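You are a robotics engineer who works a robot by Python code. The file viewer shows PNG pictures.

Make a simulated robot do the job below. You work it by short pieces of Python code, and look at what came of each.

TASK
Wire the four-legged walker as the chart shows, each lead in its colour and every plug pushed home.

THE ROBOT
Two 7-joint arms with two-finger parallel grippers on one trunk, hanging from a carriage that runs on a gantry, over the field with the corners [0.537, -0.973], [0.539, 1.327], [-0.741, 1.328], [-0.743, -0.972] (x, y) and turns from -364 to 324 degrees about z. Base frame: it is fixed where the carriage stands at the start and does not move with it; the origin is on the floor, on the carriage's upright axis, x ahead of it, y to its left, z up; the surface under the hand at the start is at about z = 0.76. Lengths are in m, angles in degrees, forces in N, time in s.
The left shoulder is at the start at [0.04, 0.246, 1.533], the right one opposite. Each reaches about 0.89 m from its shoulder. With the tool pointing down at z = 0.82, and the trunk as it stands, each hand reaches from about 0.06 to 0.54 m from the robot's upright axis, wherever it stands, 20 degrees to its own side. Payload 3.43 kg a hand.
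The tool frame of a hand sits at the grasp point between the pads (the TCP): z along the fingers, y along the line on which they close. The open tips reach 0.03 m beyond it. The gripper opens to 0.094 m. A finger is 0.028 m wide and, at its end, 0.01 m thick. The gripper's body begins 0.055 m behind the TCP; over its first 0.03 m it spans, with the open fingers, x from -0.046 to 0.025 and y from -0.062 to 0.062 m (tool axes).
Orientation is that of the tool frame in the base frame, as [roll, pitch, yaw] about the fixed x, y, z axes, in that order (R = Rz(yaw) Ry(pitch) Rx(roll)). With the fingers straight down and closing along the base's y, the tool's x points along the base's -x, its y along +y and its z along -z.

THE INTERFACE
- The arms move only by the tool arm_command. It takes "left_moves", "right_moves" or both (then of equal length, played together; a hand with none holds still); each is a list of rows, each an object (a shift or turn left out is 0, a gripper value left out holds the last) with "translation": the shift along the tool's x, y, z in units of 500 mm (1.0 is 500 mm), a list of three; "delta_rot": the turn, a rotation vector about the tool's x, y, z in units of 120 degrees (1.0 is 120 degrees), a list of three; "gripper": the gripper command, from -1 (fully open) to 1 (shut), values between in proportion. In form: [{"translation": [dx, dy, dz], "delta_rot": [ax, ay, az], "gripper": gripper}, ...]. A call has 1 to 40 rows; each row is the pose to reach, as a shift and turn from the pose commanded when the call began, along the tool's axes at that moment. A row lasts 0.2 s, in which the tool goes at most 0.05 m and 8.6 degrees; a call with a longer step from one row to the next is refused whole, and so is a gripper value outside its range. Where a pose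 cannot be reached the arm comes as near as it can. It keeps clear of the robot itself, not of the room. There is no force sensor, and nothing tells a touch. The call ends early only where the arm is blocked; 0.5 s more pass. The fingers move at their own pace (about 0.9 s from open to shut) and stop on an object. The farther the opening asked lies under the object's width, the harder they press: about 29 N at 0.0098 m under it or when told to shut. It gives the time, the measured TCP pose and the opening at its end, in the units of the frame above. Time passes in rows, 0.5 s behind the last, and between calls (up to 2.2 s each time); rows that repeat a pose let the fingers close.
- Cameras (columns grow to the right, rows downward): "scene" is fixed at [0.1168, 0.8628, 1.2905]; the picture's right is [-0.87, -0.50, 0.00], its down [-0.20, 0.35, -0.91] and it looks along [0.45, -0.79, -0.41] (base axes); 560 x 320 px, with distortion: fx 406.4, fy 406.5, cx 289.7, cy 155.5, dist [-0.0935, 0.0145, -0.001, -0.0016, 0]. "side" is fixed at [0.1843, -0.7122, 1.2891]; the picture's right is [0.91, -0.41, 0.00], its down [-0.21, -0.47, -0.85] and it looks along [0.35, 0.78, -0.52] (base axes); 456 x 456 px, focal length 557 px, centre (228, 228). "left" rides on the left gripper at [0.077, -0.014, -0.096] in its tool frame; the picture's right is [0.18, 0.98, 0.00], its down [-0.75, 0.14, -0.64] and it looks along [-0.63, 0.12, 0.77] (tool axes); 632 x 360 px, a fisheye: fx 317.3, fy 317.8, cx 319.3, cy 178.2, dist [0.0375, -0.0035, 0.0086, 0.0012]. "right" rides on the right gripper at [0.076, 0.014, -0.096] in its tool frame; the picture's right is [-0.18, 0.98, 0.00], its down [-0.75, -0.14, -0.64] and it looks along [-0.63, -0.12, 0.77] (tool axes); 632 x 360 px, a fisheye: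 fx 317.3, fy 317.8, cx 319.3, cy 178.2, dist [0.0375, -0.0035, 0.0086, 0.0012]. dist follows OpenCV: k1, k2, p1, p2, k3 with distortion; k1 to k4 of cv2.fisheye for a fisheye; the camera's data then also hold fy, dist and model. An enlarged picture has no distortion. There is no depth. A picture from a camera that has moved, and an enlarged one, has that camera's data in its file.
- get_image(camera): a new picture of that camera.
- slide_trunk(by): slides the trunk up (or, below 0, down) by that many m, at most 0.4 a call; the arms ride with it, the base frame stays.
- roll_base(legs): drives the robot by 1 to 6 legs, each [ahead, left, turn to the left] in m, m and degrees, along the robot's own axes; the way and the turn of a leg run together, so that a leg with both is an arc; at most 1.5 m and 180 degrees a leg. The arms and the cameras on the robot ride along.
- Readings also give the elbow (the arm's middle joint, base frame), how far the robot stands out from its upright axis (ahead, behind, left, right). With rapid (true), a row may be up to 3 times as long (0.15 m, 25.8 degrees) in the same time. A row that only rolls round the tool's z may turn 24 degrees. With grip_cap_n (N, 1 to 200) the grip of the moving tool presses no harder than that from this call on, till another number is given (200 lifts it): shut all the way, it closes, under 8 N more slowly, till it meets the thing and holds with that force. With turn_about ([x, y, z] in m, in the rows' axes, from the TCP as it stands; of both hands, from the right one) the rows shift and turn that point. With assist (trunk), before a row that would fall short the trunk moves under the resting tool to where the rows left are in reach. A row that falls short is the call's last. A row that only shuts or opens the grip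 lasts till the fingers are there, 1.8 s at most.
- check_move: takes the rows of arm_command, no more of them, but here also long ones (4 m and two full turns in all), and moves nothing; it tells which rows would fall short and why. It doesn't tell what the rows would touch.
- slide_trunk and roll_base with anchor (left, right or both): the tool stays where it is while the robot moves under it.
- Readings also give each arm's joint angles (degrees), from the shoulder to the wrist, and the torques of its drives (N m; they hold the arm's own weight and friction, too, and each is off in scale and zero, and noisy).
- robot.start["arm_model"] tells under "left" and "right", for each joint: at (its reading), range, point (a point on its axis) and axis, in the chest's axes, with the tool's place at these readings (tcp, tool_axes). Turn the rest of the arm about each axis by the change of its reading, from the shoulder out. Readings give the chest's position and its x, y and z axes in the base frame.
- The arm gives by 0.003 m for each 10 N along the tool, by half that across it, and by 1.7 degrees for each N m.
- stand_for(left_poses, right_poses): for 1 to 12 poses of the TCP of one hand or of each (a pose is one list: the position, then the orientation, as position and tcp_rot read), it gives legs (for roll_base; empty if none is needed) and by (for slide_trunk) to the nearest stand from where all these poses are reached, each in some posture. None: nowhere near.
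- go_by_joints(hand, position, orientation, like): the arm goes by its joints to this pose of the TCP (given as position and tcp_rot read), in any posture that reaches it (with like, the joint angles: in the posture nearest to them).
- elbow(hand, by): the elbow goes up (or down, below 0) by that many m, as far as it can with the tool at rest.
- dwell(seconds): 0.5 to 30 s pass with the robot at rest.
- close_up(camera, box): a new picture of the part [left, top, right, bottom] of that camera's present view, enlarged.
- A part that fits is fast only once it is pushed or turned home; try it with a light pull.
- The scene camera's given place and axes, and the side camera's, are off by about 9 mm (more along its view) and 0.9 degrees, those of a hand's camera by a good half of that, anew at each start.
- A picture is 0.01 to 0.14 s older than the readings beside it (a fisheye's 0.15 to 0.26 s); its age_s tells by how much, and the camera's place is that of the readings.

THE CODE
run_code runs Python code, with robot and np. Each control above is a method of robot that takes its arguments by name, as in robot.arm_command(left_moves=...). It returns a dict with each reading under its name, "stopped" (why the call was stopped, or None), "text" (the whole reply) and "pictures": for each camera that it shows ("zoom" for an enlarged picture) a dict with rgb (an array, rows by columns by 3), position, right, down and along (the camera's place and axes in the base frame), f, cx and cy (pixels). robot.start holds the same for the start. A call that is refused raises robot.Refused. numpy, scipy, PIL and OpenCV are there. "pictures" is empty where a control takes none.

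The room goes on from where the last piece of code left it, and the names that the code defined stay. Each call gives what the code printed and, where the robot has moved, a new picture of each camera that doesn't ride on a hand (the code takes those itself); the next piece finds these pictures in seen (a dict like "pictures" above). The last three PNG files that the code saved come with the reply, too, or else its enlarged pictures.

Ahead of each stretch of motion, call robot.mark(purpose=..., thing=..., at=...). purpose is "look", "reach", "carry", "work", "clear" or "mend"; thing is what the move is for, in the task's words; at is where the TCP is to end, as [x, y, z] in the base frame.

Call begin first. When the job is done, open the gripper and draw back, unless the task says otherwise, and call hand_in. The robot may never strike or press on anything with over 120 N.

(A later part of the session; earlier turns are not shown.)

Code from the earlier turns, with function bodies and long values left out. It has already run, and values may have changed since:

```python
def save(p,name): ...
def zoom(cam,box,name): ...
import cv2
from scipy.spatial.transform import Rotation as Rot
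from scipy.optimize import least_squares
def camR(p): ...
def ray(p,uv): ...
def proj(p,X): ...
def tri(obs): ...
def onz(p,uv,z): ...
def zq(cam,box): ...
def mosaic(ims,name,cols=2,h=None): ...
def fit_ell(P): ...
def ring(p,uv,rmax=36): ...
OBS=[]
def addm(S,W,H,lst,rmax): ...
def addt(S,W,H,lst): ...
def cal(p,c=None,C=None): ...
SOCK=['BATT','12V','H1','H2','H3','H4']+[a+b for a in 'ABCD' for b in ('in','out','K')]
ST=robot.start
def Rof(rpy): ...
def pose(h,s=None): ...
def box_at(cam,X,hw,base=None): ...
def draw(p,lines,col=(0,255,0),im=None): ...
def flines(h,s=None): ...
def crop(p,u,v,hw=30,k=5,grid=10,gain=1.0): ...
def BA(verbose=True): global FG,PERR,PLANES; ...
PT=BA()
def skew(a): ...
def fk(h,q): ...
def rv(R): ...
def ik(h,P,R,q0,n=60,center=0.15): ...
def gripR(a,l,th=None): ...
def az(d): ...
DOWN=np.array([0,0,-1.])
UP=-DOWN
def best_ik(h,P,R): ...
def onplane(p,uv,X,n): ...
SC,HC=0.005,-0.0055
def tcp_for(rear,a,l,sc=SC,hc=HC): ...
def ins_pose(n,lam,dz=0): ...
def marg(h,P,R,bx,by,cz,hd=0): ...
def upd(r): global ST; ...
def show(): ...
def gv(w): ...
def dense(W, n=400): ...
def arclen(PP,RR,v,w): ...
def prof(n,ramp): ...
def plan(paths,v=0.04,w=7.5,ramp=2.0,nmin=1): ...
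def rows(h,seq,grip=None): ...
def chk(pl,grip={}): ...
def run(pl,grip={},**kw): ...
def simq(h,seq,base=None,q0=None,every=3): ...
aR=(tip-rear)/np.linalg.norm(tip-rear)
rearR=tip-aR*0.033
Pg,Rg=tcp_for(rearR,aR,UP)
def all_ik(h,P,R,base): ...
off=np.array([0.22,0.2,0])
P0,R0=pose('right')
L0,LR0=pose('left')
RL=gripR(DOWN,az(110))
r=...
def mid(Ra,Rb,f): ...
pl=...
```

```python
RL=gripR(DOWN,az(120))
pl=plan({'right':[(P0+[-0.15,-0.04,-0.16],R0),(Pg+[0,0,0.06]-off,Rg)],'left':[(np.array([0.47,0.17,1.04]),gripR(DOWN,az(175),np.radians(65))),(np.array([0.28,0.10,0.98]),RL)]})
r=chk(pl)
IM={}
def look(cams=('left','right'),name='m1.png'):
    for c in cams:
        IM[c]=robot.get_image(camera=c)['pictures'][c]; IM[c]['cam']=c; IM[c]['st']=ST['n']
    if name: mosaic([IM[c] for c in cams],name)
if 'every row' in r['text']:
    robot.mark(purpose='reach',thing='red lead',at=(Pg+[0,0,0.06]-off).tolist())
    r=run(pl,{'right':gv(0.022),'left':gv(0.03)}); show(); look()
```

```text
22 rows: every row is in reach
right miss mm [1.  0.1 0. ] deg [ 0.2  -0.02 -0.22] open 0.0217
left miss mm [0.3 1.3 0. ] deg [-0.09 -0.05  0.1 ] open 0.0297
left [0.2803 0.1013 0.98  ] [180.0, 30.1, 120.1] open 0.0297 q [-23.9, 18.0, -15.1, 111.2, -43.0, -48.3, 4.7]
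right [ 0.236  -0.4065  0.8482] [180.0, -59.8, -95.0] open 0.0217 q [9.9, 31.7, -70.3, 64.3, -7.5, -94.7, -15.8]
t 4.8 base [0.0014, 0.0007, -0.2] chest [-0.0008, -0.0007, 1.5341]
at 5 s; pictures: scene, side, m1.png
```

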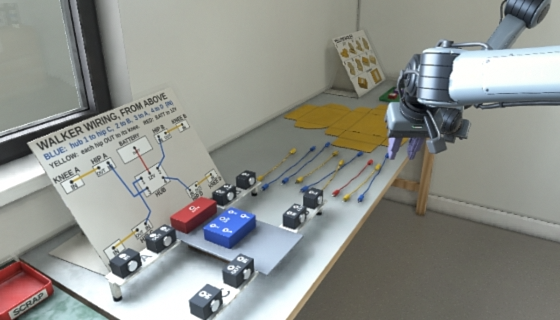

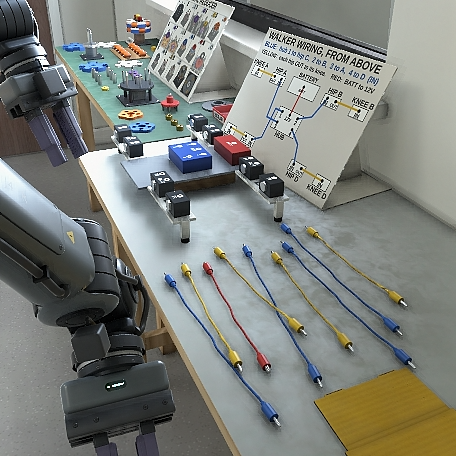

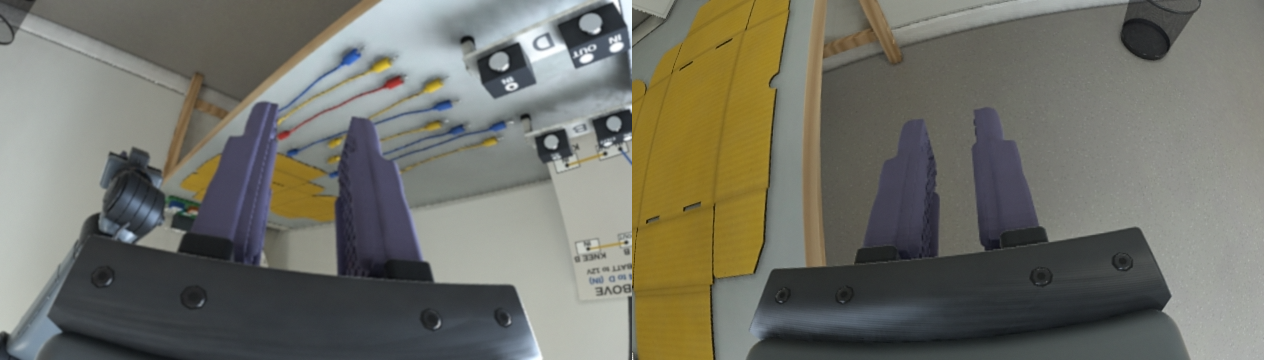

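```python
def zat(cam,X,hw=None,base=None):
    base=base or IM[cam]; u=proj(cal(base),X); H,W=base['rgb'].shape[:2]
    hw=hw or {'scene':47,'side':38}.get(cam,50); hh=hw*H/W if cam=='scene' else hw
    if not(0<=u[0]<W and 0<=u[1]<H) or (np.array(X)-base['position'])@base['along']<=0.02: return None
    cx=np.clip(u[0],hw,W-hw); cy=np.clip(u[1],hh,H-hh)
    p=zq(cam,[cx-hw,cy-hh,cx+hw,cy+hh]); p['st']=ST['n']; return p
for c in('scene','side'): IM[c]=dict(robot.start['pictures'][c]); IM[c]['cam']=c; IM[c]['st']=0
RR_=0.0062
def circ(X,r,n=40,ax=UP):
    e1=np.cross(ax,[1,0.3,0.2]);e1/=np.linalg.norm(e1);e2=np.cross(ax,e1); t=np.linspace(0,2*np.pi,n+1)
    return np.array(X)+r*(np.outer(np.cos(t),e1)+np.outer(np.sin(t),e2))
def ring2(p,X):
    # ring found in a rectified top view of the socket plane; returns the 3D point on that plane and quality
    q=cal(p); k=0.00015; n=120
    g=np.stack(np.meshgrid(np.arange(-n,n+1),np.arange(-n,n+1)),-1).reshape(-1,2)*k
    uv=proj(q,np.c_[X[0]+g[:,0],X[1]+g[:,1],np.full(len(g),X[2])]).reshape(2*n+1,2*n+1,2).astype(np.float32)
    top=cv2.remap(np.asarray(p['rgb']).astype(np.uint8),uv[...,0],uv[...,1],cv2.INTER_LINEAR)
    gm=top.min(axis=2).astype(np.float32)
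    yy,xx=np.mgrid[-55:56,-55:56]; r=np.hypot(xx,yy)*k
    T=((r>0.0035)&(r<0.0057)).astype(np.float32); T/=T.sum(); T2=((r>0.0066)&(r<0.0075)).astype(np.float32); T-=T2/T2.sum()
    sc=cv2.filter2D(gm,-1,T); sc[:45]=sc[-45:]=-1e3; sc[:,:45]=sc[:,-45:]=-1e3
    j,i=np.unravel_index(sc.argmax(),sc.shape)
    try: c,E,qual=ring({'rgb':top},(i,j),rmax=52)
    except Exception as ex: return None,0,top,(0,0)
    Y=np.array([X[0]+(c[0]-n)*k,X[1]+(c[1]-n)*k,X[2]]); dd=np.array(E[1])*k*1000
    if sc.max()<40 or dd.min()<11 or dd.max()>13.6: qual=0
    return Y,qual,top,dd
def socks(cam,names,add=True,minq=0.8):
    out={}
    for n in names:
        p=zat(cam,PT[n])
        if p is None: continue
        Y,qual,top,dd=ring2(p,PT[n])
        if qual>=minq:
            print(cam,n,'off mm',((Y-PT[n])*1000)[:2].round(2),'dia',dd.round(2),round(qual,2)); out[n]=(p,proj(cal(p),Y),Y)
            if add: OBS.append((n,p,out[n][1]))
    return out
o=socks('left',SOCK)
robot.mark(purpose='reach',thing='red lead',at=(Pg+[0,0,0.06]).tolist())
r=robot.roll_base(legs=[[0.22,0.2,0]]); upd(r); show(); look()
```

```text
left Bin off mm [-4.87  0.25] dia [11.78 12.  ] 0.96
left Bout off mm [-4.7   0.36] dia [11.78 12.09] 0.97
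left BK off mm [-4.34  0.63] dia [11.77 12.13] 0.99
left Din off mm [-3.46 -0.14] dia [11.81 11.87] 1.0
left Dout off mm [-3.35 -0.11] dia [11.8  11.87] 1.0
left DK off mm [-2.95 -0.05] dia [11.76 11.85] 1.0
left [0.4982 0.2996 0.979 ] [-179.9, 30.2, 120.2] open 0.0297 q [-23.9, 17.9, -15.1, 111.2, -43.1, -48.3, 4.8]
right [ 0.4538 -0.2079  0.8482] [180.0, -59.8, -95.0] open 0.0217 q [9.8, 31.7, -70.2, 64.3, -7.5, -94.7, -15.8]
t 7.2 base [0.2189, 0.1973, 0.1] chest [0.218, 0.1985, 1.5336]
at 7 s; pictures: scene, side, m1.png
```

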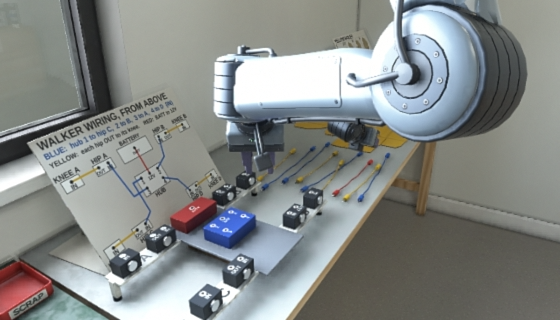

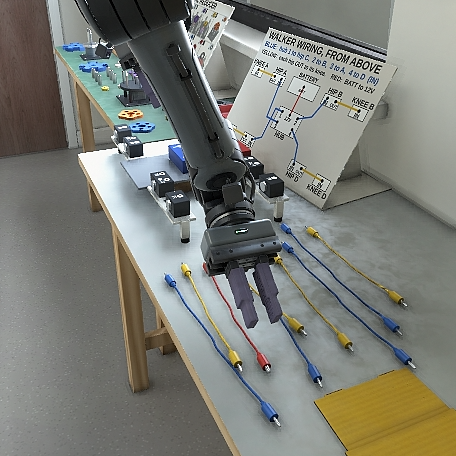

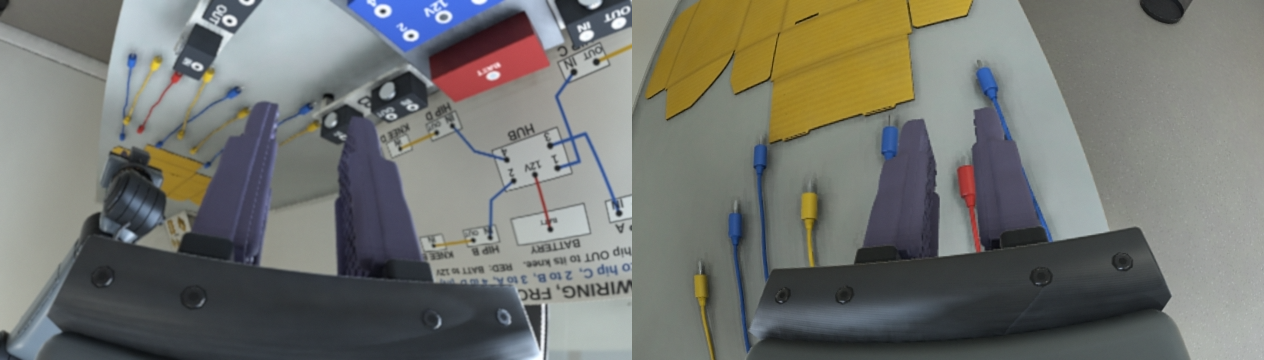

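```python
o=socks('left',SOCK)
S7=[zat('right',X) for X in (rearR+aR*0.015,PT['y3F']+[0,0.015,0],PT['b3F']+[0.012,0.04,0],PT['y4F']+[0,0.015,0])]
mosaic(S7,'m1.png')
```

```text
left BATT off mm [-1.76  0.38] dia [11.8 11.9] 1.0
left 12V off mm [-1.81  0.35] dia [11.86 11.88] 1.0
left H2 off mm [-1.78  0.24] dia [11.84 11.87] 1.0
left H4 off mm [-1.8   0.21] dia [11.86 11.88] 1.0
left Ain off mm [-2.07  0.51] dia [11.86 11.9 ] 1.0
left Aout off mm [-2.12  0.56] dia [11.84 11.9 ] 1.0
left Bin off mm [-1.48  0.07] dia [11.78 11.92] 1.0
left Bout off mm [-1.3  -0.07] dia [11.8  11.97] 1.0
left BK off mm [-1.23 -0.53] dia [11.65 11.97] 0.88
left Dout off mm [-1.98 -0.25] dia [11.73 11.91] 1.0
left DK off mm [-1.79 -0.81] dia [11.76 11.98] 1.0
at 7 s; pictures: m1.png
```

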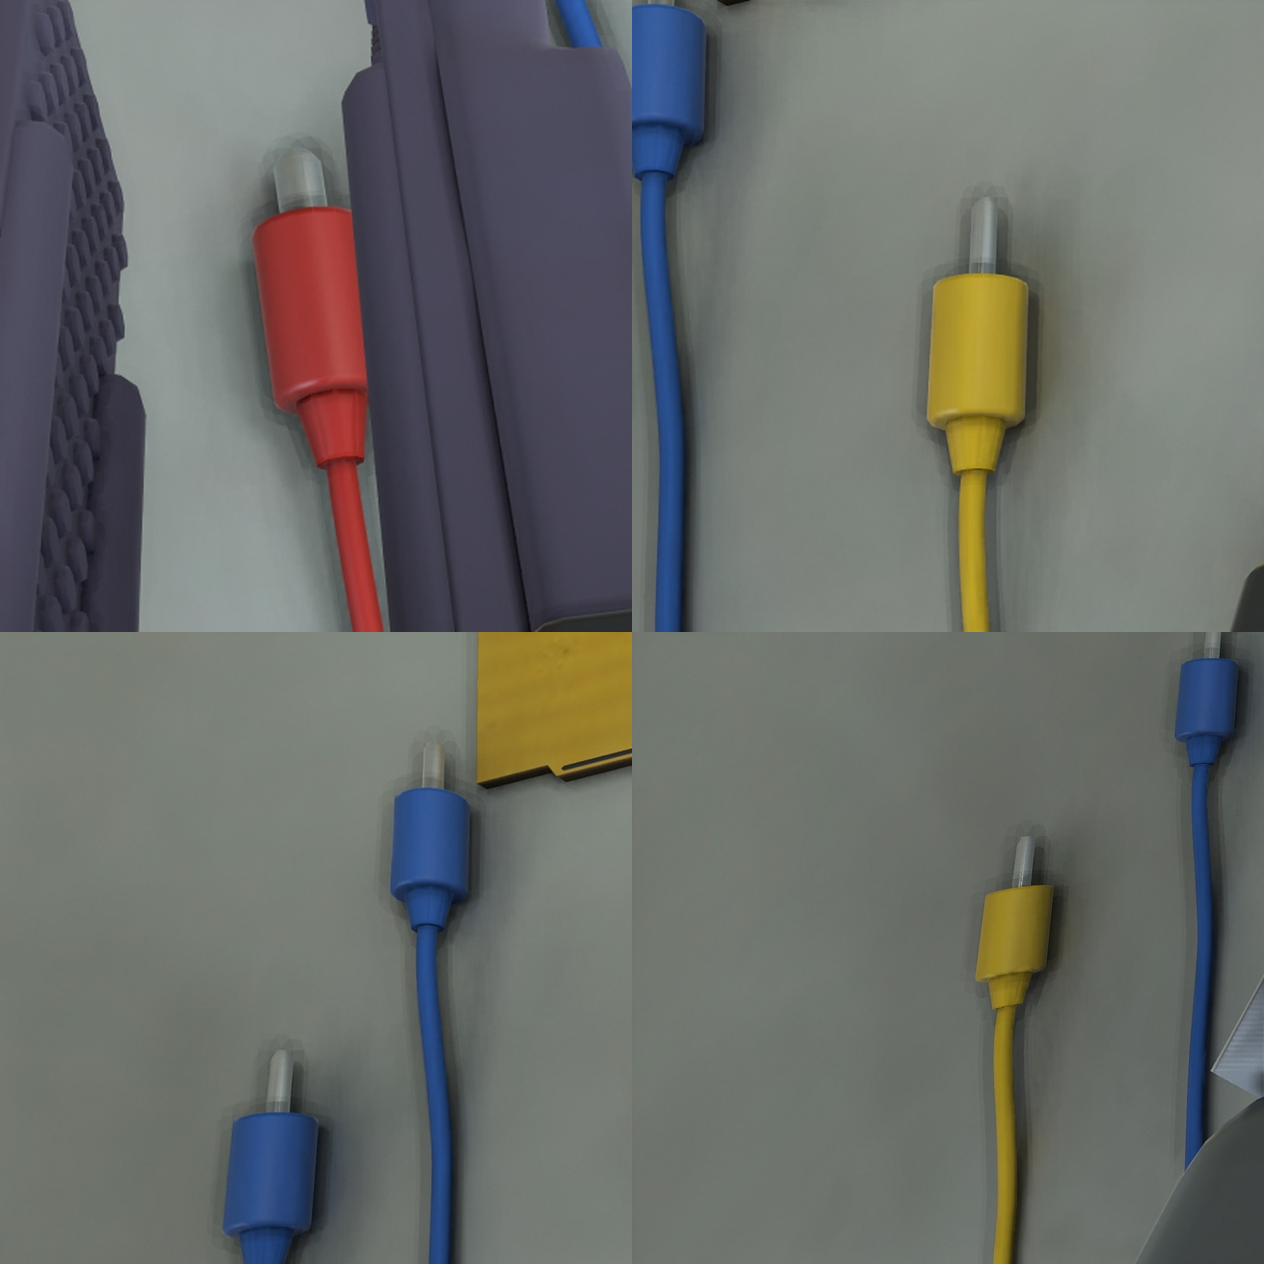

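```python
addt(S7,632,632,[('y3F',(985,200)),('b3F',(434,742)),('b4F',(281,1050)),('y4F',(1027,838))])
def BAq():
    global PT
    PT=BA()
import inspect
_src=None
PL=dict(r=0.0065,L=0.020,r1=0.004,r2=0.0028,Lr=0.007,pin=0.014)
def score(rgb,col):
    r,g,b=[rgb[...,i].astype(float) for i in range(3)]
    if col=='r': return (r-np.maximum(g,b))/(r+np.maximum(g,b)+20)
    if col=='y': return (np.minimum(r,g*1.2)-b)/(np.minimum(r,g*1.2)+b+20)
    return (b-r)/(b+r+20)-0.08
def frame(a):
    e1=np.cross(a,[0.9,0.1,0.02]) if abs(a[0])<0.8 else np.cross(a,[0.1,0.9,0.02]); e1/=np.linalg.norm(e1); return np.c_[e1,np.cross(a,e1),a]
def hand_boxes(h,s=None):
    s=s or ST; P,R=pose(h,s); g=s[h+'_opening']/2; B=[]
    for sg in(1,-1):
        for (y0,y1,z0,z1,w) in((g-0.0005,g+0.0105,-0.055,0.0302,0.0143),(g-0.0028,g+0.013,-0.055,0.004,0.0155)):
            B.append((P,R,np.array([-w,min(sg*y0,sg*y1),z0]),np.array([w,max(sg*y0,sg*y1),z1])))
    B.append((P,R,np.array([-0.026,-0.062,-0.11]),np.array([0.026,0.062,-0.055])))
    return B
def hidden(o,X,boxes):
    hid=np.zeros(len(X),bool)
    for P,R,lo,hi in boxes:
        a=R.T@(o-P); b=(X-P)@R; d=b-a; d[np.abs(d)<1e-12]=1e-12
        t1=(lo-a)/d;t2=(hi-a)/d; tn=np.minimum(t1,t2).max(1); tf=np.maximum(t1,t2).min(1)
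        hid|=(tn<tf)&(tn<1)&(tf>0)
    return hid
def sil(q,rear,F,D):
    t=np.linspace(0,2*np.pi,48,endpoint=False); c=np.c_[np.cos(t),np.sin(t),0*t]; e=0.0006
    parts=[np.vstack([c*D['r']+[0,0,e],c*(D['r']-e)+[0,0,0],c*D['r']+[0,0,D['L']-e],c*(D['r']-e)+[0,0,D['L']]]),np.vstack([c*D['r1'],c*D['r2']+[0,0,-D['Lr']]])]
    H=[];out=[]
    for M in parts:
        uv=proj(q,rear+M@F.T).astype(np.float32); idx=cv2.convexHull(uv,returnPoints=False)[:,0]; H.append((M[idx],uv[idx]))
    for k,(M,uv) in enumerate(H):
        cen=uv.mean(0); seg=np.linalg.norm(np.roll(uv,-1,0)-uv,axis=1); S=np.r_[0,np.cumsum(seg)]
        for s in np.linspace(0,S[-1],(70,30)[k],endpoint=False):
            i=min(np.searchsorted(S,s,side='right')-1,len(uv)-1); j=(i+1)%len(uv); f=(s-S[i])/max(seg[i],1e-9)
            m=M[i]*(1-f)+M[j]*f; u=uv[i]*(1-f)+uv[j]*f; d=(uv[j]-uv[i])/max(seg[i],1e-9); n=np.array([d[1],-d[0]])
            if n@(u-cen)<0:n=-n
            if cv2.pointPolygonTest(H[1-k][1],(float(u[0]),float(u[1])),True)>-1.5: continue
            out.append((m,u,n,k))
    return [np.array(v) for v in zip(*out)]
def edges(p,col,rear,F,D,wmm,boxes):
    q=cal(p) if 'fixed' not in p else p; M,U,N,K=sil(q,rear,F,D); X=rear+M@F.T
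    pxm=q['f']/((rear-q['position'])@q['along'])/1000; w=max(4,wmm*pxm)
    ok=~hidden(q['position'],X,boxes); rgb=np.asarray(p['rgb'],np.float32); Hh,Ww=rgb.shape[:2]
    tt=np.arange(-w-4,w+4.01,0.5); res=[]
    for m,u,n,k,o in zip(M,U,N,K,ok):
        if not o: continue
        xy=u+np.outer(tt,n)
        if xy.min()<0 or xy[:,0].max()>Ww-1 or xy[:,1].max()>Hh-1: continue
        pr=cv2.remap(rgb,xy[None,:,0].astype(np.float32),xy[None,:,1].astype(np.float32),cv2.INTER_LINEAR)[0]
        sc=score(pr,col); ins=sc>0.2
        c=[i for i in range(8,len(tt)-9) if ins[i] and not ins[i+1] and ins[i-6:i].all() and not ins[i+2:i+8].any()]
        if not c: continue
        i=min(c,key=lambda i:abs(tt[i])); ci=pr[i-7:i-4].mean(0); co=pr[i+5:i+8].mean(0); d=ci-co
        if np.linalg.norm(d)<20: continue
        al=(pr[i-5:i+6]-co)@d/(d@d); te=tt[i-5]-0.25+0.5*np.clip(al,0,1).sum()
        res.append((m,u+n*te,n,pxm,k))
    return q,res
def fitplug(pics,col,rear,a,zfix=None,D=None,free=False,prior=None,ws=(3,2,1.2,0.7,0.5),boxes=None,verbose=True):
    D=dict(D or PL); rear=np.array(rear,float); a=np.array(a,float)/np.linalg.norm(a)
    boxes=hand_boxes('left')+hand_boxes('right') if boxes is None else boxes
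    for wmm in ws:
        F=frame(a); E=[edges(p,col,rear,F,D,wmm,boxes) for p in pics]
        def un(x): 
            F2=F@Rot.from_rotvec([x[3],x[4],0]).as_matrix(); c=rear+a*0.01+x[:3]; return c-F2[:,2]*0.01,F2
        def f(x):
            re,F2=un(x); r=[]
            for q,res in E:
                if len(res)<2: continue
                M=np.array([e[0] for e in res]); 
                if free: M=M*[1+x[5],1+x[5],1+x[6]]
                uv=proj(q,re+M@F2.T); sig=np.array([max(0.6,0.08*e[3])*(1,2)[e[4]] for e in res])
                r.append(((uv-[e[1] for e in res])*[e[2] for e in res]).sum(1)/sig)
            if zfix is not None: r.append([(re[2]-zfix)/0.00002,F2[2,2]/0.001])
            if prior is not None: r.append(prior(re,F2[:,2]))
            r.append(x[:3]/0.02); r.append(x[3:]/0.5)
            return np.concatenate(r)
        s=least_squares(f,np.zeros(7 if free else 5),loss='soft_l1' if wmm>1 else 'cauchy',f_scale=1.5,x_scale=[1e-3]*3+[0.05]*(4 if free else 2))
        rear,F=un(s.x); a=F[:,2]
        if free: D['r']*=1+s.x[5]; D['L']*=1+s.x[6]; D['r1']*=1+s.x[5]; D['r2']*=1+s.x[5]
    sd=np.sqrt(np.diag(np.linalg.inv(s.jac.T@s.jac)))
    if verbose: print('fit',col,'rear',rear,'a',a,'n',[len(e[1]) for e in E],'medres',np.median(np.abs(s.fun)).round(2),'sd mm',(sd[:3]*1000).round(2),'deg',np.degrees(sd[3:5]).round(2),(D['r'],D['L']) if free else '')
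    ims=[]
    for p,(q,res) in zip(pics,E):
        im=np.ascontiguousarray(np.asarray(p['rgb']).astype(np.uint8)).copy()
        for u in sil(q,rear,F,D)[1]: cv2.circle(im,tuple(int(v) for v in np.round(u*16)),14,(0,255,0),-1,cv2.LINE_AA,4)
        for e in res: cv2.circle(im,tuple(int(v) for v in np.round(e[1]*16)),12,(255,255,255),-1,cv2.LINE_AA,4)
        pl_=0.014
        u=proj(q,np.array([rear+a*D['L'],rear+a*(D['L']+pl_)])); cv2.line(im,tuple(int(v) for v in u[0]*16),tuple(int(v) for v in u[1]*16),(255,0,255),1,cv2.LINE_AA,4)
        c=proj(q,rear+a*0.014); hw=int(min(316,0.03*q['f']/((rear-q['position'])@q['along'])))
        k=200/hw; ims.append(cv2.warpAffine(im,np.array([[k,0,200-k*c[0]],[0,k,200-k*c[1]]]),(400,400),flags=cv2.INTER_AREA if k<1 else cv2.INTER_CUBIC))
    return rear,a,ims,D
import re as _re
_old=BA
PT=BA()
for n in ('12V','DK','AK','y3F'): print(n,PT[n])
zp=PLANES[1]
r1=fitplug([S7[0]],'r',rearR,aR,zfix=zp,free=True)
r2=fitplug([S7[1]],'y',PT['y3F']+[0,0.033,0],[0,-1,0],zfix=zp,free=True)
r3=fitplug([S7[2]],'b',PT['b4F']+[0,0.033,0],[0,-1,0],zfix=zp,free=True)
mosaic(r1[2]+r2[2]+r3[2],'m1.png',cols=3)
```

```text
scene [ 0.02 -0.05  0.12] [  5.9  -0.2 -13.3]
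side [ 0.82  0.09 -0.37] [-0.9 -2.6 -0.6]
left [ 0.42 -0.29 -0.29] [ 3.1 -1.8  7.4]
right [ 0.02 -0.02  0.15] [-0.3 -2.1 -5.9]
cost 61.8503382068581 329 fing [0.0138 0.0294 0.0009] planes [0.8356 0.7667] sd [0.0003 0.0004 0.0005 0.0005 0.0005]
('left', 0) [ 0.04  0.05 -0.07] [ 0.49 -0.11 -0.47]
('left', 1) [-0.04 -0.02  0.09] [0.34 0.1  0.08]
('left', 2) [0.03 0.07 0.01] [ 0.33 -0.12  0.59]
('right', 0) [ 0.01 -0.02  0.01] [-0.15  0.   -0.13]
('right', 2) [-0.05 -0.   -0.05] [-0.04  0.3  -0.02]
12V [0.5802 0.3219 0.8356]
DK [0.4702 0.1317 0.8356]
AK [0.6604 0.512  0.8356]
y3F [ 0.5723 -0.2666  0.7667]
fit r rear [ 0.4528 -0.2193  0.7667] a [-0.0631 -0.998   0.    ] n [25] medres 0.11 sd mm [0.45 5.42 0.02] deg [0.23 0.06] (np.float64(0.005939892493403222), np.float64(0.0264291331938558))
fit y rear [ 0.5739 -0.2339  0.7667] a [-0.0529 -0.9986  0.0001] n [75] medres 0.2 sd mm [0.02 0.04 0.02] deg [0.14 0.06] (np.float64(0.006137815046411804), np.float64(0.020064494065027416))
fit b rear [ 0.6541 -0.2333  0.7667] a [ 0.0244 -0.9997  0.0001] n [65] medres 0.15 sd mm [0.03 0.15 0.02] deg [0.21 0.06] (np.float64(0.005980043467603733), np.float64(0.01976415641758353))
at 7 s; pictures: m1.png
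```

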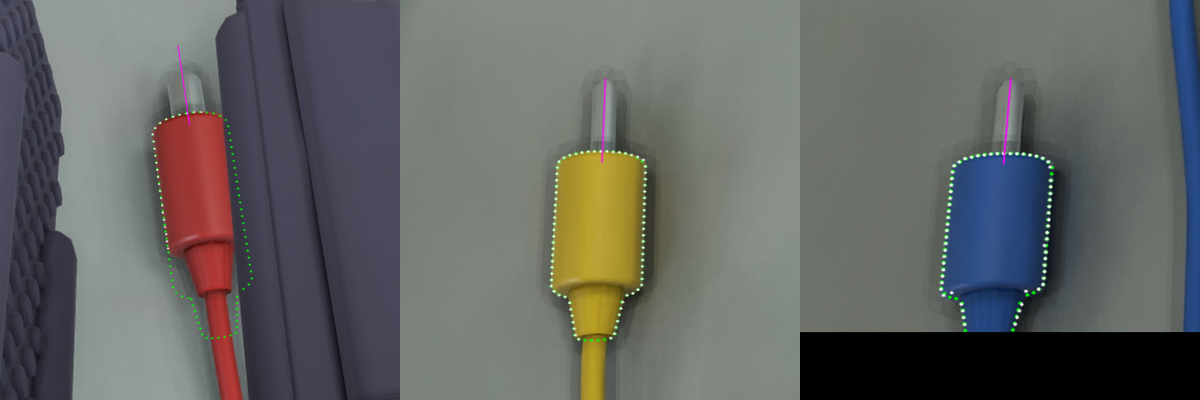

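```python
PL=dict(r=0.00605,L=0.020,r1=0.0038,r2=0.0026,Lr=0.007,pin=0.014)
HC=-0.005
rearR,aR,ims,_=fitplug([S7[0]],'r',r1[0]+r1[1]*0.0064,r1[1],zfix=zp)
Pg,Rg=tcp_for(rearR,aR,UP,SC,HC); print(Pg)
pl=plan({'right':[(Pg+[0,0,0.016],Rg)]},v=0.02); r=chk(pl)
robot.mark(purpose='reach',thing='red lead',at=Pg.tolist())
r=run(pl); show(); look(['right'],None)
p1=zat('right',rearR+aR*0.012); p2=zat('side',rearR+aR*0.012)
re2,a2,ims2,_=fitplug([p1],'r',rearR,aR,zfix=zp)
mosaic([draw(p1,flines('right')),draw(p2,flines('right'))]+ims+ims2,'m1.png')
```

```text
fit r rear [ 0.4523 -0.2256  0.7667] a [-0.0624 -0.9981  0.    ] n [42] medres 0.17 sd mm [0.02 0.03 0.02] deg [0.17 0.06] 
[ 0.4531 -0.2119  0.7884]
5 rows: every row is in reach
right miss mm [-0.1 -1.3 -0.3] deg [-0.09  0.16 -0.18] open 0.0217
left [0.4986 0.3    0.979 ] [-179.9, 30.2, 120.2] open 0.0297 q [-23.9, 18.0, -15.1, 111.2, -43.0, -48.3, 4.8]
right [ 0.453  -0.2132  0.8041] [179.7, -60.1, -93.5] open 0.0217 q [12.6, 23.8, -75.3, 47.1, -6.0, -85.5, -14.9]
t 9.0 base [0.2192, 0.1977, 0.1] chest [0.2183, 0.1989, 1.5336]
fit r rear [ 0.4512 -0.2259  0.7667] a [-0.0692 -0.9976  0.0001] n [46] medres 0.37 sd mm [0.02 0.03 0.02] deg [0.17 0.06]
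at 9 s; pictures: scene, side, m1.png
```

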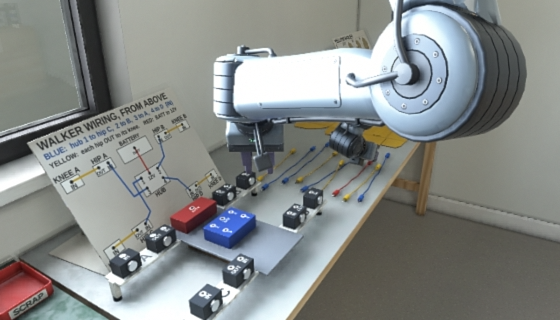

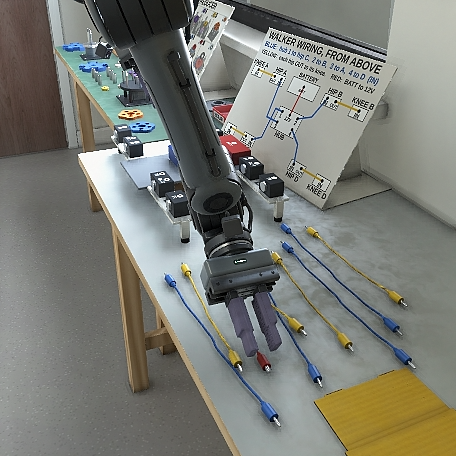

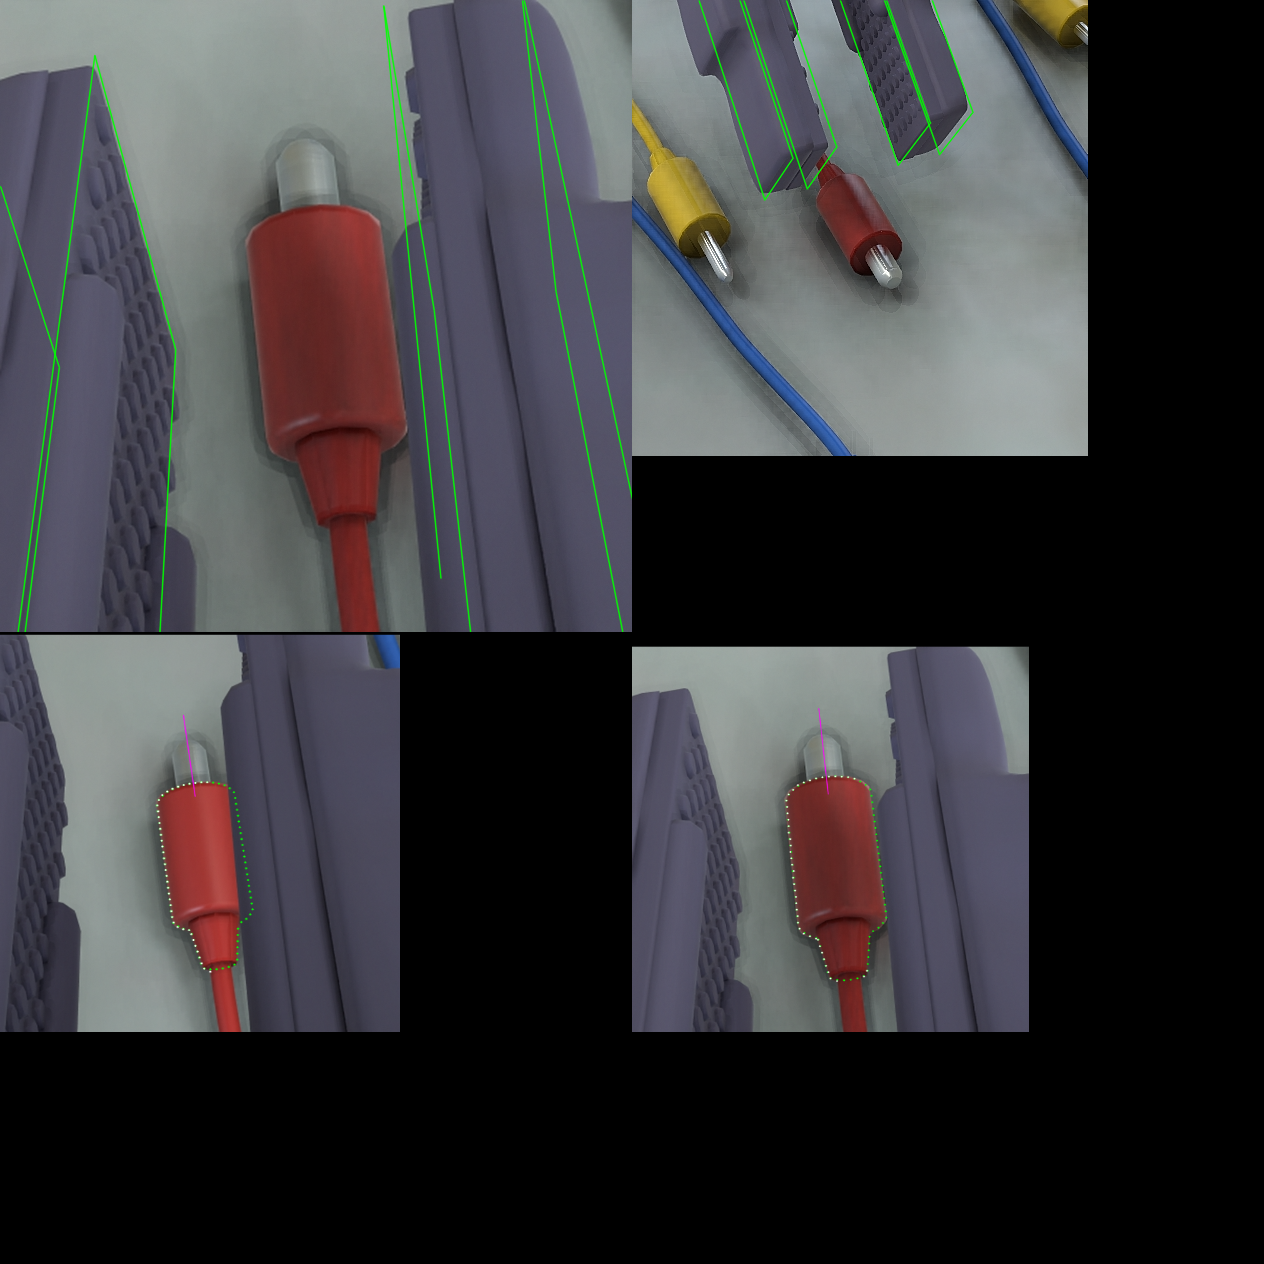

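```python
Pg,Rg=tcp_for(re2,a2,UP,SC,HC); Pg=Pg-Rg[:,1]*0.0005
pl=plan({'right':[(Pg,Rg)]},v=0.008,ramp=1.5)
n=len(pl['right']); pl['right']+= [pl['right'][-1]]
r=run(pl,{'right':[None]*n+[1.0]}); show(); look(['right'],None)
p1=zat('right',re2+a2*0.012); p2=zat('side',re2+a2*0.012)
re3,a3,ims2,_=fitplug([p1],'r',re2,a2,zfix=zp)
P,R=pose('right'); print('in tool',R.T@(re3-P),R.T@a3)
mosaic([p1,p2],'m1.png')
```

```text
right miss mm [-0.7  0.6 -0.2] deg [ 0.09 -0.21  0.22] open 0.0108
left [0.4987 0.3001 0.979 ] [-179.9, 30.2, 120.2] open 0.0297 q [-23.9, 18.0, -15.1, 111.2, -43.0, -48.3, 4.8]
right [ 0.452  -0.2116  0.7882] [-179.6, -59.9, -94.1] open 0.0108 q [13.4, 19.9, -76.5, 39.4, -5.1, -81.5, -14.8]
t 10.9 base [0.2192, 0.1977, 0.1] chest [0.2183, 0.1989, 1.5336]
fit r rear [ 0.4511 -0.2257  0.7667] a [-0.0704 -0.9975  0.    ] n [20] medres 0.29 sd mm [0.05 0.04 0.02] deg [0.27 0.06] 
in tool [-0.0115  0.0001  0.023 ] [0.5015 0.005  0.8651]
at 11 s; pictures: scene, side, m1.png
```

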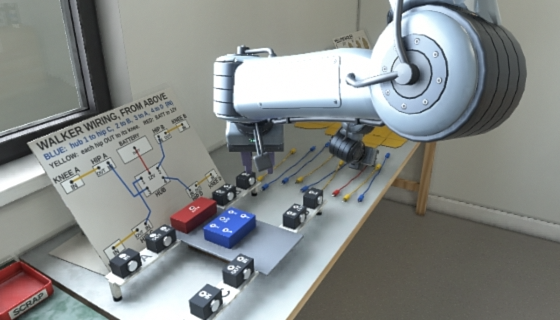

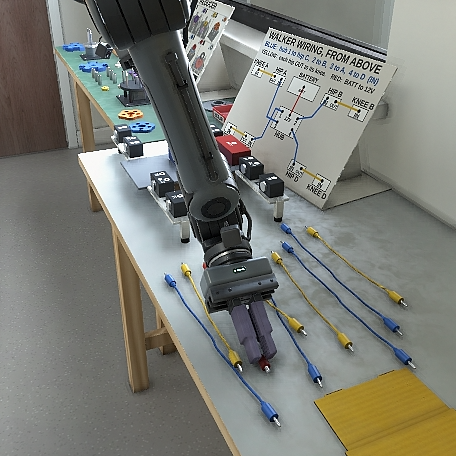

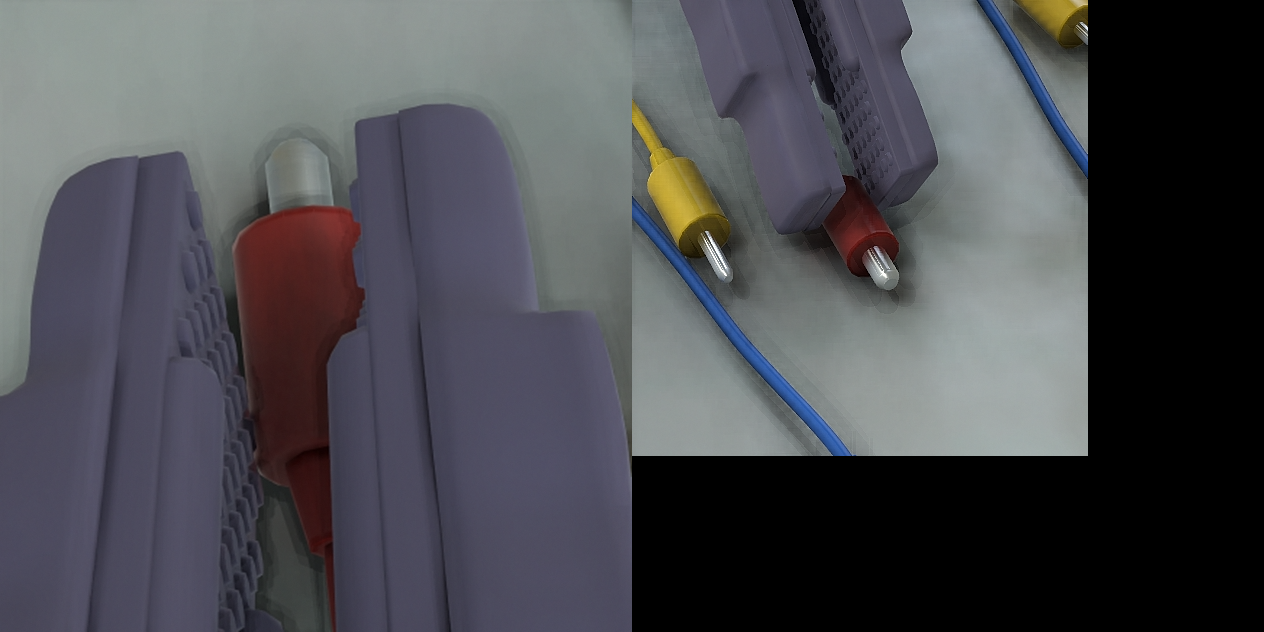

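```python
GRIP={}
def setgrip(h,rear,a,s=None):
    P,R=pose(h,s); GRIP[h]=(R.T@(rear-P),R.T@a); print(h,'grip',(GRIP[h][0]*1000).round(2),'tilt',round(np.degrees(np.arctan2(GRIP[h][1][0],GRIP[h][1][2])),1),round(np.degrees(GRIP[h][1][1]),1))
def held(h,s=None):
    P,R=pose(h,s); return P+R@GRIP[h][0],R@GRIP[h][1]
def tcp_held(h,rear,a,l):
    g,ga=GRIP[h]; lt=np.array([1.,0,0]); lt=lt-ga*(ga@lt); lt/=np.linalg.norm(lt)
    a=np.array(a,float)/np.linalg.norm(a); l=np.array(l,float); l=l-a*(a@l); l/=np.linalg.norm(l)
    R=np.c_[a,l,np.cross(a,l)]@np.c_[ga,lt,np.cross(ga,lt)].T
    return np.array(rear)-R@g,R
def pitched(h,rear,azd,pit):
    c,s=np.cos(np.radians(pit)),np.sin(np.radians(pit)); return tcp_held(h,rear,az(azd)*c+DOWN*s,az(azd)*s+UP*c)
setgrip('right',re3,a3)
W=[pitched('right',x,z,p) for x,z,p in (((0.452,-0.215,0.80),266,4),((0.458,-0.165,0.87),265,45),((0.465,-0.10,0.93),263,78),((0.468,-0.075,1.0),260,90))]
pl=plan({'right':W,'left':[(np.array([0.46,0.11,0.95]),gripR(DOWN,az(100)))]},v=0.022,w=5.5)
simq('right',pl['right'],every=5); simq('left',pl['left'],every=9); r=chk(pl)
if 'every row' in r['text']:
    robot.mark(purpose='carry',thing='red lead',at=W[-1][0].tolist())
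    r=run(pl); show(); look()
```

```text
right grip [-11.47   0.05  23.02] tilt 30.1 0.3
0 [ 13.  21. -76.  42.  -5. -83. -15.] 32 0.0
5 [ -3.  40. -52.  85. -12. -83. -21.] 32 0.0
10 [-23.  34. -11.  98. -41. -66. -23.] 43 0.0
15 [-18.  53. -22. 102. -52. -28.   5.] 32 0.0
20 [-10.  74. -40. 115. -34.  -6.  21.] 29 0.0
0 [-20.  25. -22. 111. -39. -46.  11.] 33 0.0
9 [  6.  33. -62. 106. -27. -43.  26.] 38 0.0
18 [ 17.  22. -76.  95. -28. -43.  28.] 45 0.0
20 [ 18.  20. -78.  94. -28. -43.  29.] 43 0.0
21 rows: every row is in reach
right miss mm [0.6 0.3 2.4] deg [-0.11 -0.04 -0.03] open 0.0108
left miss mm [ 0.5 -0.5 -0.3] deg [-0.02  0.09  0.15] open 0.0297
left [0.4605 0.1095 0.9497] [-179.9, 30.0, 100.2] open 0.0297 q [-11.4, 6.6, -41.7, 94.5, -27.3, -54.5, -12.4]
right [ 0.4648 -0.0958  1.0166] [-179.6, 30.0, -100.0] open 0.0108 q [-28.9, 40.6, 7.0, 111.0, -72.1, -20.4, 5.6]
t 15.6 base [0.2192, 0.1977, 0.1] chest [0.2184, 0.1988, 1.5334]
at 16 s; pictures: scene, side, m1.png
```

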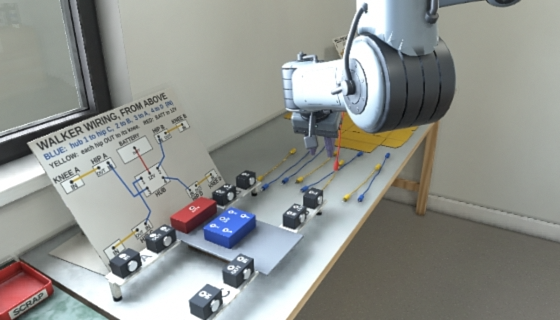

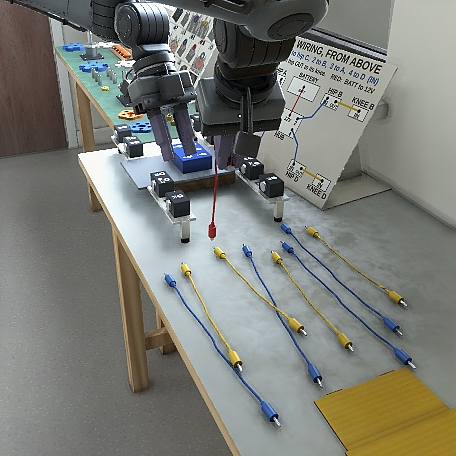

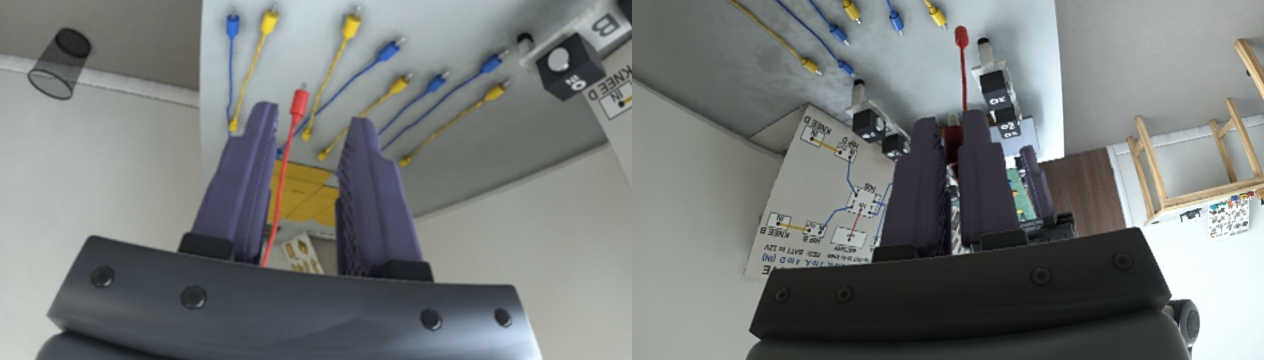

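```python
look(['left','right','side','scene'],None)
X,res=tri([(cal(IM['left']),(299,103)),(cal(IM['right']),(330,36)),(cal(IM['side']),(212,231))]); print(X,res)
pics=[zat(c,X) for c in('left','right','side','scene')]
reH,aH,ims,_=fitplug(pics,'r',X+[0,0,0.01],DOWN,ws=(5,3,2,1.2,0.8))
mosaic(ims,'m1.png',cols=4)
h1=held('right')[0]
mosaic([zat('side',h1,60),zat('right',h1+[0,0,-0.012]),zat('left',h1+[0,0,-0.03],90) or np.zeros((5,5,3))],'m2.png',cols=3)
r=robot.dwell.__doc__; print(ST['t'])
```

```text
[ 0.4734 -0.0054  0.8402] [0.0008 0.003  0.0031]
fit r rear [ 0.4704 -0.0237  0.8652] a [-0.058  -0.1477 -0.9873] n [6, 23, 15, 20] medres 0.77 sd mm [0.04 0.15 0.4 ] deg [0.47 1.26] 
15.6
at 19 s; pictures: m1.png, m2.png
```

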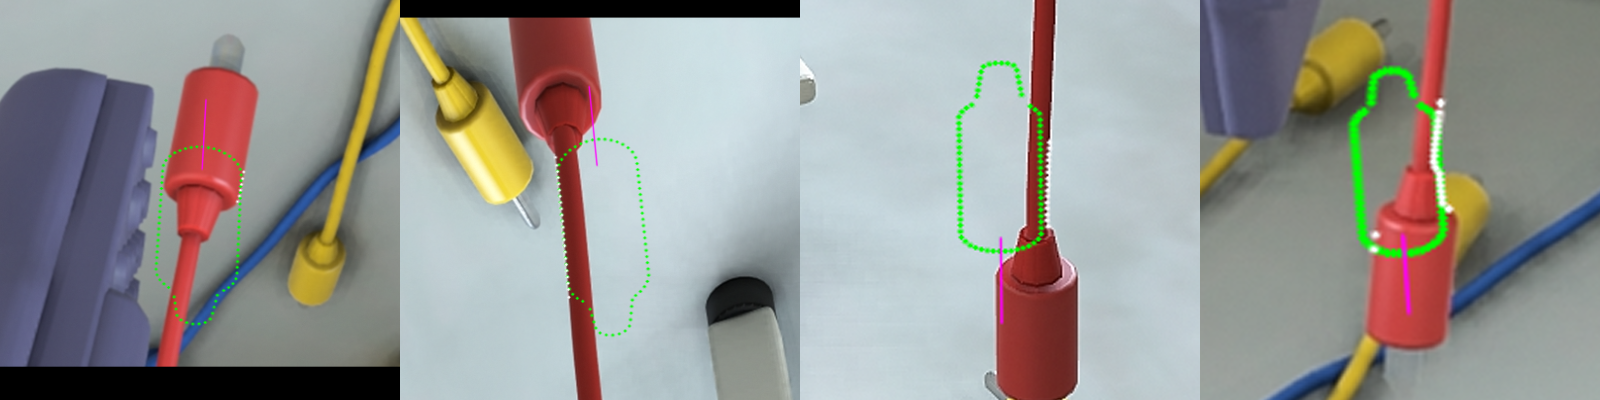

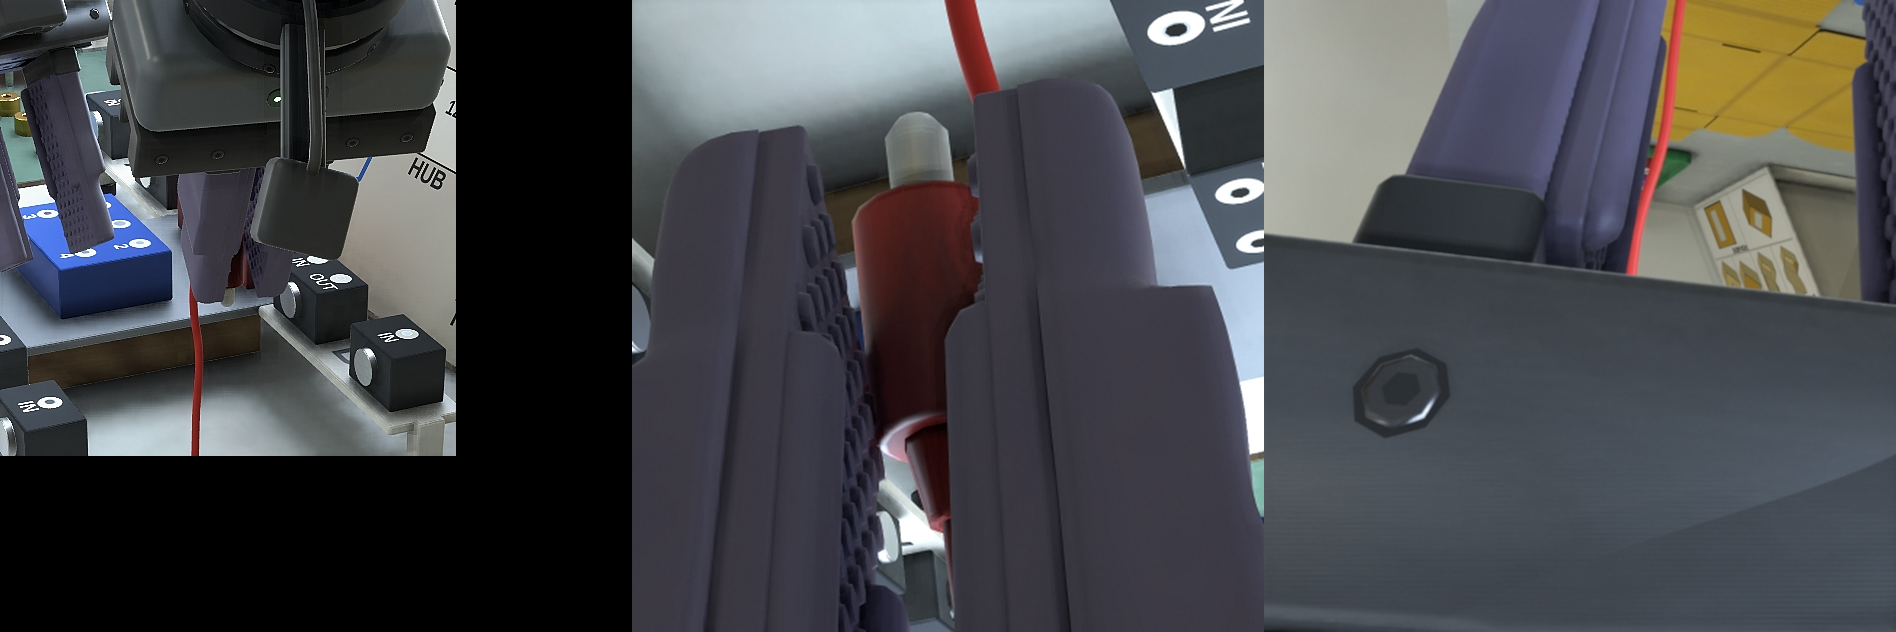

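```python
def blob(p,col,X,rad=0.05):
    q=cal(p); u=proj(q,X); d=np.linalg.norm(np.array(X)-q['position']); pxm=q['f']/d
    m=(score(np.asarray(p['rgb']),col)>0.2).astype(np.uint8)
    dt=cv2.distanceTransform(m,cv2.DIST_L2,5); yy,xx=np.mgrid[:m.shape[0],:m.shape[1]]
    thick=(dt>0.0036*pxm).astype(np.uint8); n,lab,st,cen=cv2.connectedComponentsWithStats(thick)
    c=[(np.linalg.norm(cen[i]-u),i) for i in range(1,n) if st[i,4]<(0.03*pxm)**2]
    if not c or min(c)[0]>rad*pxm: return None
    return cen[min(c)[1]]
X=np.array([0.474,-0.03,0.835])
for i in range(6):
    ps=[zat(c,X) for c in('left','side')]; us=[blob(p,'r',X) for p in ps]
    if all(u is not None for u in us): print(tri([(cal(p),u) for p,u in zip(ps,us)]),us)
r=robot.get_image(camera='side'); print(r['text'])
```

```text
(array([ 0.471 , -0.0367,  0.8337]), array([0.0006, 0.0006])) [array([297.9564, 344.4782]), array([223.6115, 250.1012])]
(array([ 0.471 , -0.0367,  0.8337]), array([0.0006, 0.0006])) [array([297.9676, 344.4491]), array([223.6115, 250.1012])]
(array([ 0.471 , -0.0367,  0.8337]), array([0.0006, 0.0006])) [array([297.9628, 344.467 ]), array([223.6115, 250.1012])]
(array([ 0.471 , -0.0367,  0.8337]), array([0.0006, 0.0006])) [array([297.9516, 344.4765]), array([223.6115, 250.1012])]
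(array([ 0.471 , -0.0367,  0.8337]), array([0.0006, 0.0006])) [array([297.9439, 344.4673]), array([223.6115, 250.1012])]
(array([ 0.471 , -0.0367,  0.8337]), array([0.0006, 0.0006])) [array([297.9567, 344.4765]), array([223.6115, 250.1012])]
taken
at 19 s; pictures: 144_zoom.png, 145_zoom.png, 146_zoom.png
```

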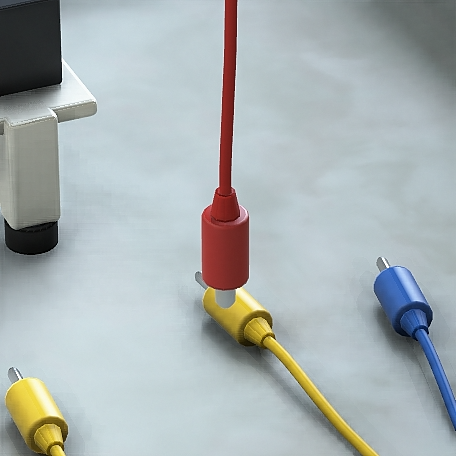

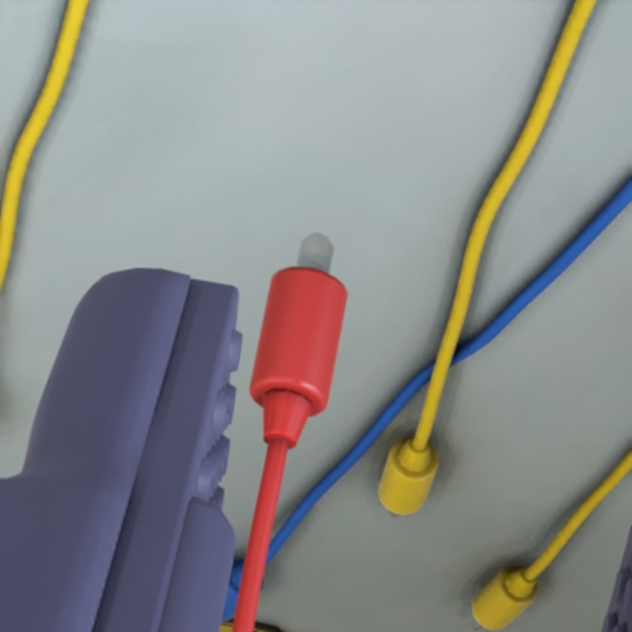

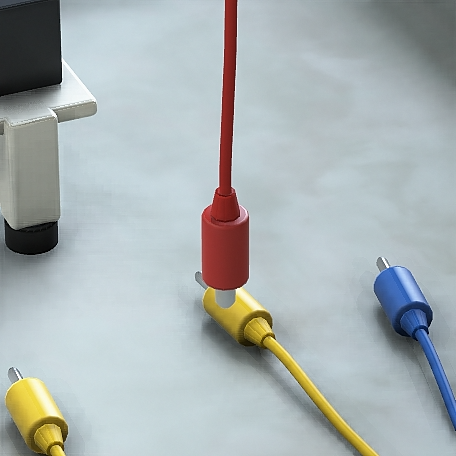

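```python
def hang(col,X,cams=('left','right','side','scene'),a0=DOWN,name='m1.png'):
    look(cams,None)
    ps=[p for p in (zat(c,X) for c in cams) if p is not None]
    bx=hand_boxes('left')+hand_boxes('right')
    ob=[(cal(p),blob(p,col,X)) for p in ps]; ob=[o for o in ob if o[1] is not None]
    if len(ob)>=2:
        X2,res=tri(ob); print('blob',X2,(res*1000).round(1))
        if res.max()<0.004: X=X2
    re,a,ims,_=fitplug(ps,col,X-0.009*np.array(a0),a0,ws=(4,3,2,1.2,0.8))
    mosaic(ims,name,cols=4); return re,a,ps
reH,aH,ps=hang('r',np.array([0.471,-0.0367,0.8337]))
P2,R2=tcp_for(reH,aH,az(100),0.005,-0.010)
pl=plan({'left':[(P2+az(100)*0.055+UP*0.012,R2),(P2+az(100)*0.03,R2)]},v=0.03); r=chk(pl)
if 'every row' in r['text']:
    robot.mark(purpose='reach',thing='red lead',at=P2.tolist())
    r=run(pl,{'left':gv(0.028)}); show()
    reH,aH,ps=hang('r',reH+0.009*aH,name='m2.png')
```

```text
blob [ 0.4712 -0.0363  0.8344] [0.2 0.6 1.2 0.6]
fit r rear [ 0.4712 -0.0371  0.8438] a [ 0.0151  0.1058 -0.9943] n [50, 45, 67, 74] medres 0.77 sd mm [0.02 0.04 0.03] deg [0.13 0.36] 
7 rows: every row is in reach
left miss mm [0.3 1.4 1.2] deg [-0.03 -0.1  -0.1 ] open 0.0276
left [0.4632 0.0087 0.8604] [177.8, 24.2, 99.0] open 0.0276 q [4.1, -8.5, -60.3, 57.4, -7.6, -43.0, -13.8]
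right [ 0.4647 -0.0956  1.0163] [-179.5, 30.0, -100.0] open 0.0108 q [-29.0, 40.5, 7.0, 110.9, -71.9, -20.5, 5.4]
t 21.1 base [0.2192, 0.1977, 0.1] chest [0.2183, 0.1989, 1.5341]
blob [ 0.4704 -0.0396  0.8325] [1.6 2.1 1.5]
fit r rear [ 0.4696 -0.0436  0.8421] a [ 0.0209  0.0488 -0.9986] n [77, 21, 50, 7] medres 1.46 sd mm [0.02 0.06 0.06] deg [0.15 0.47]
at 21 s; pictures: scene, side, m1.png, m2.png
```

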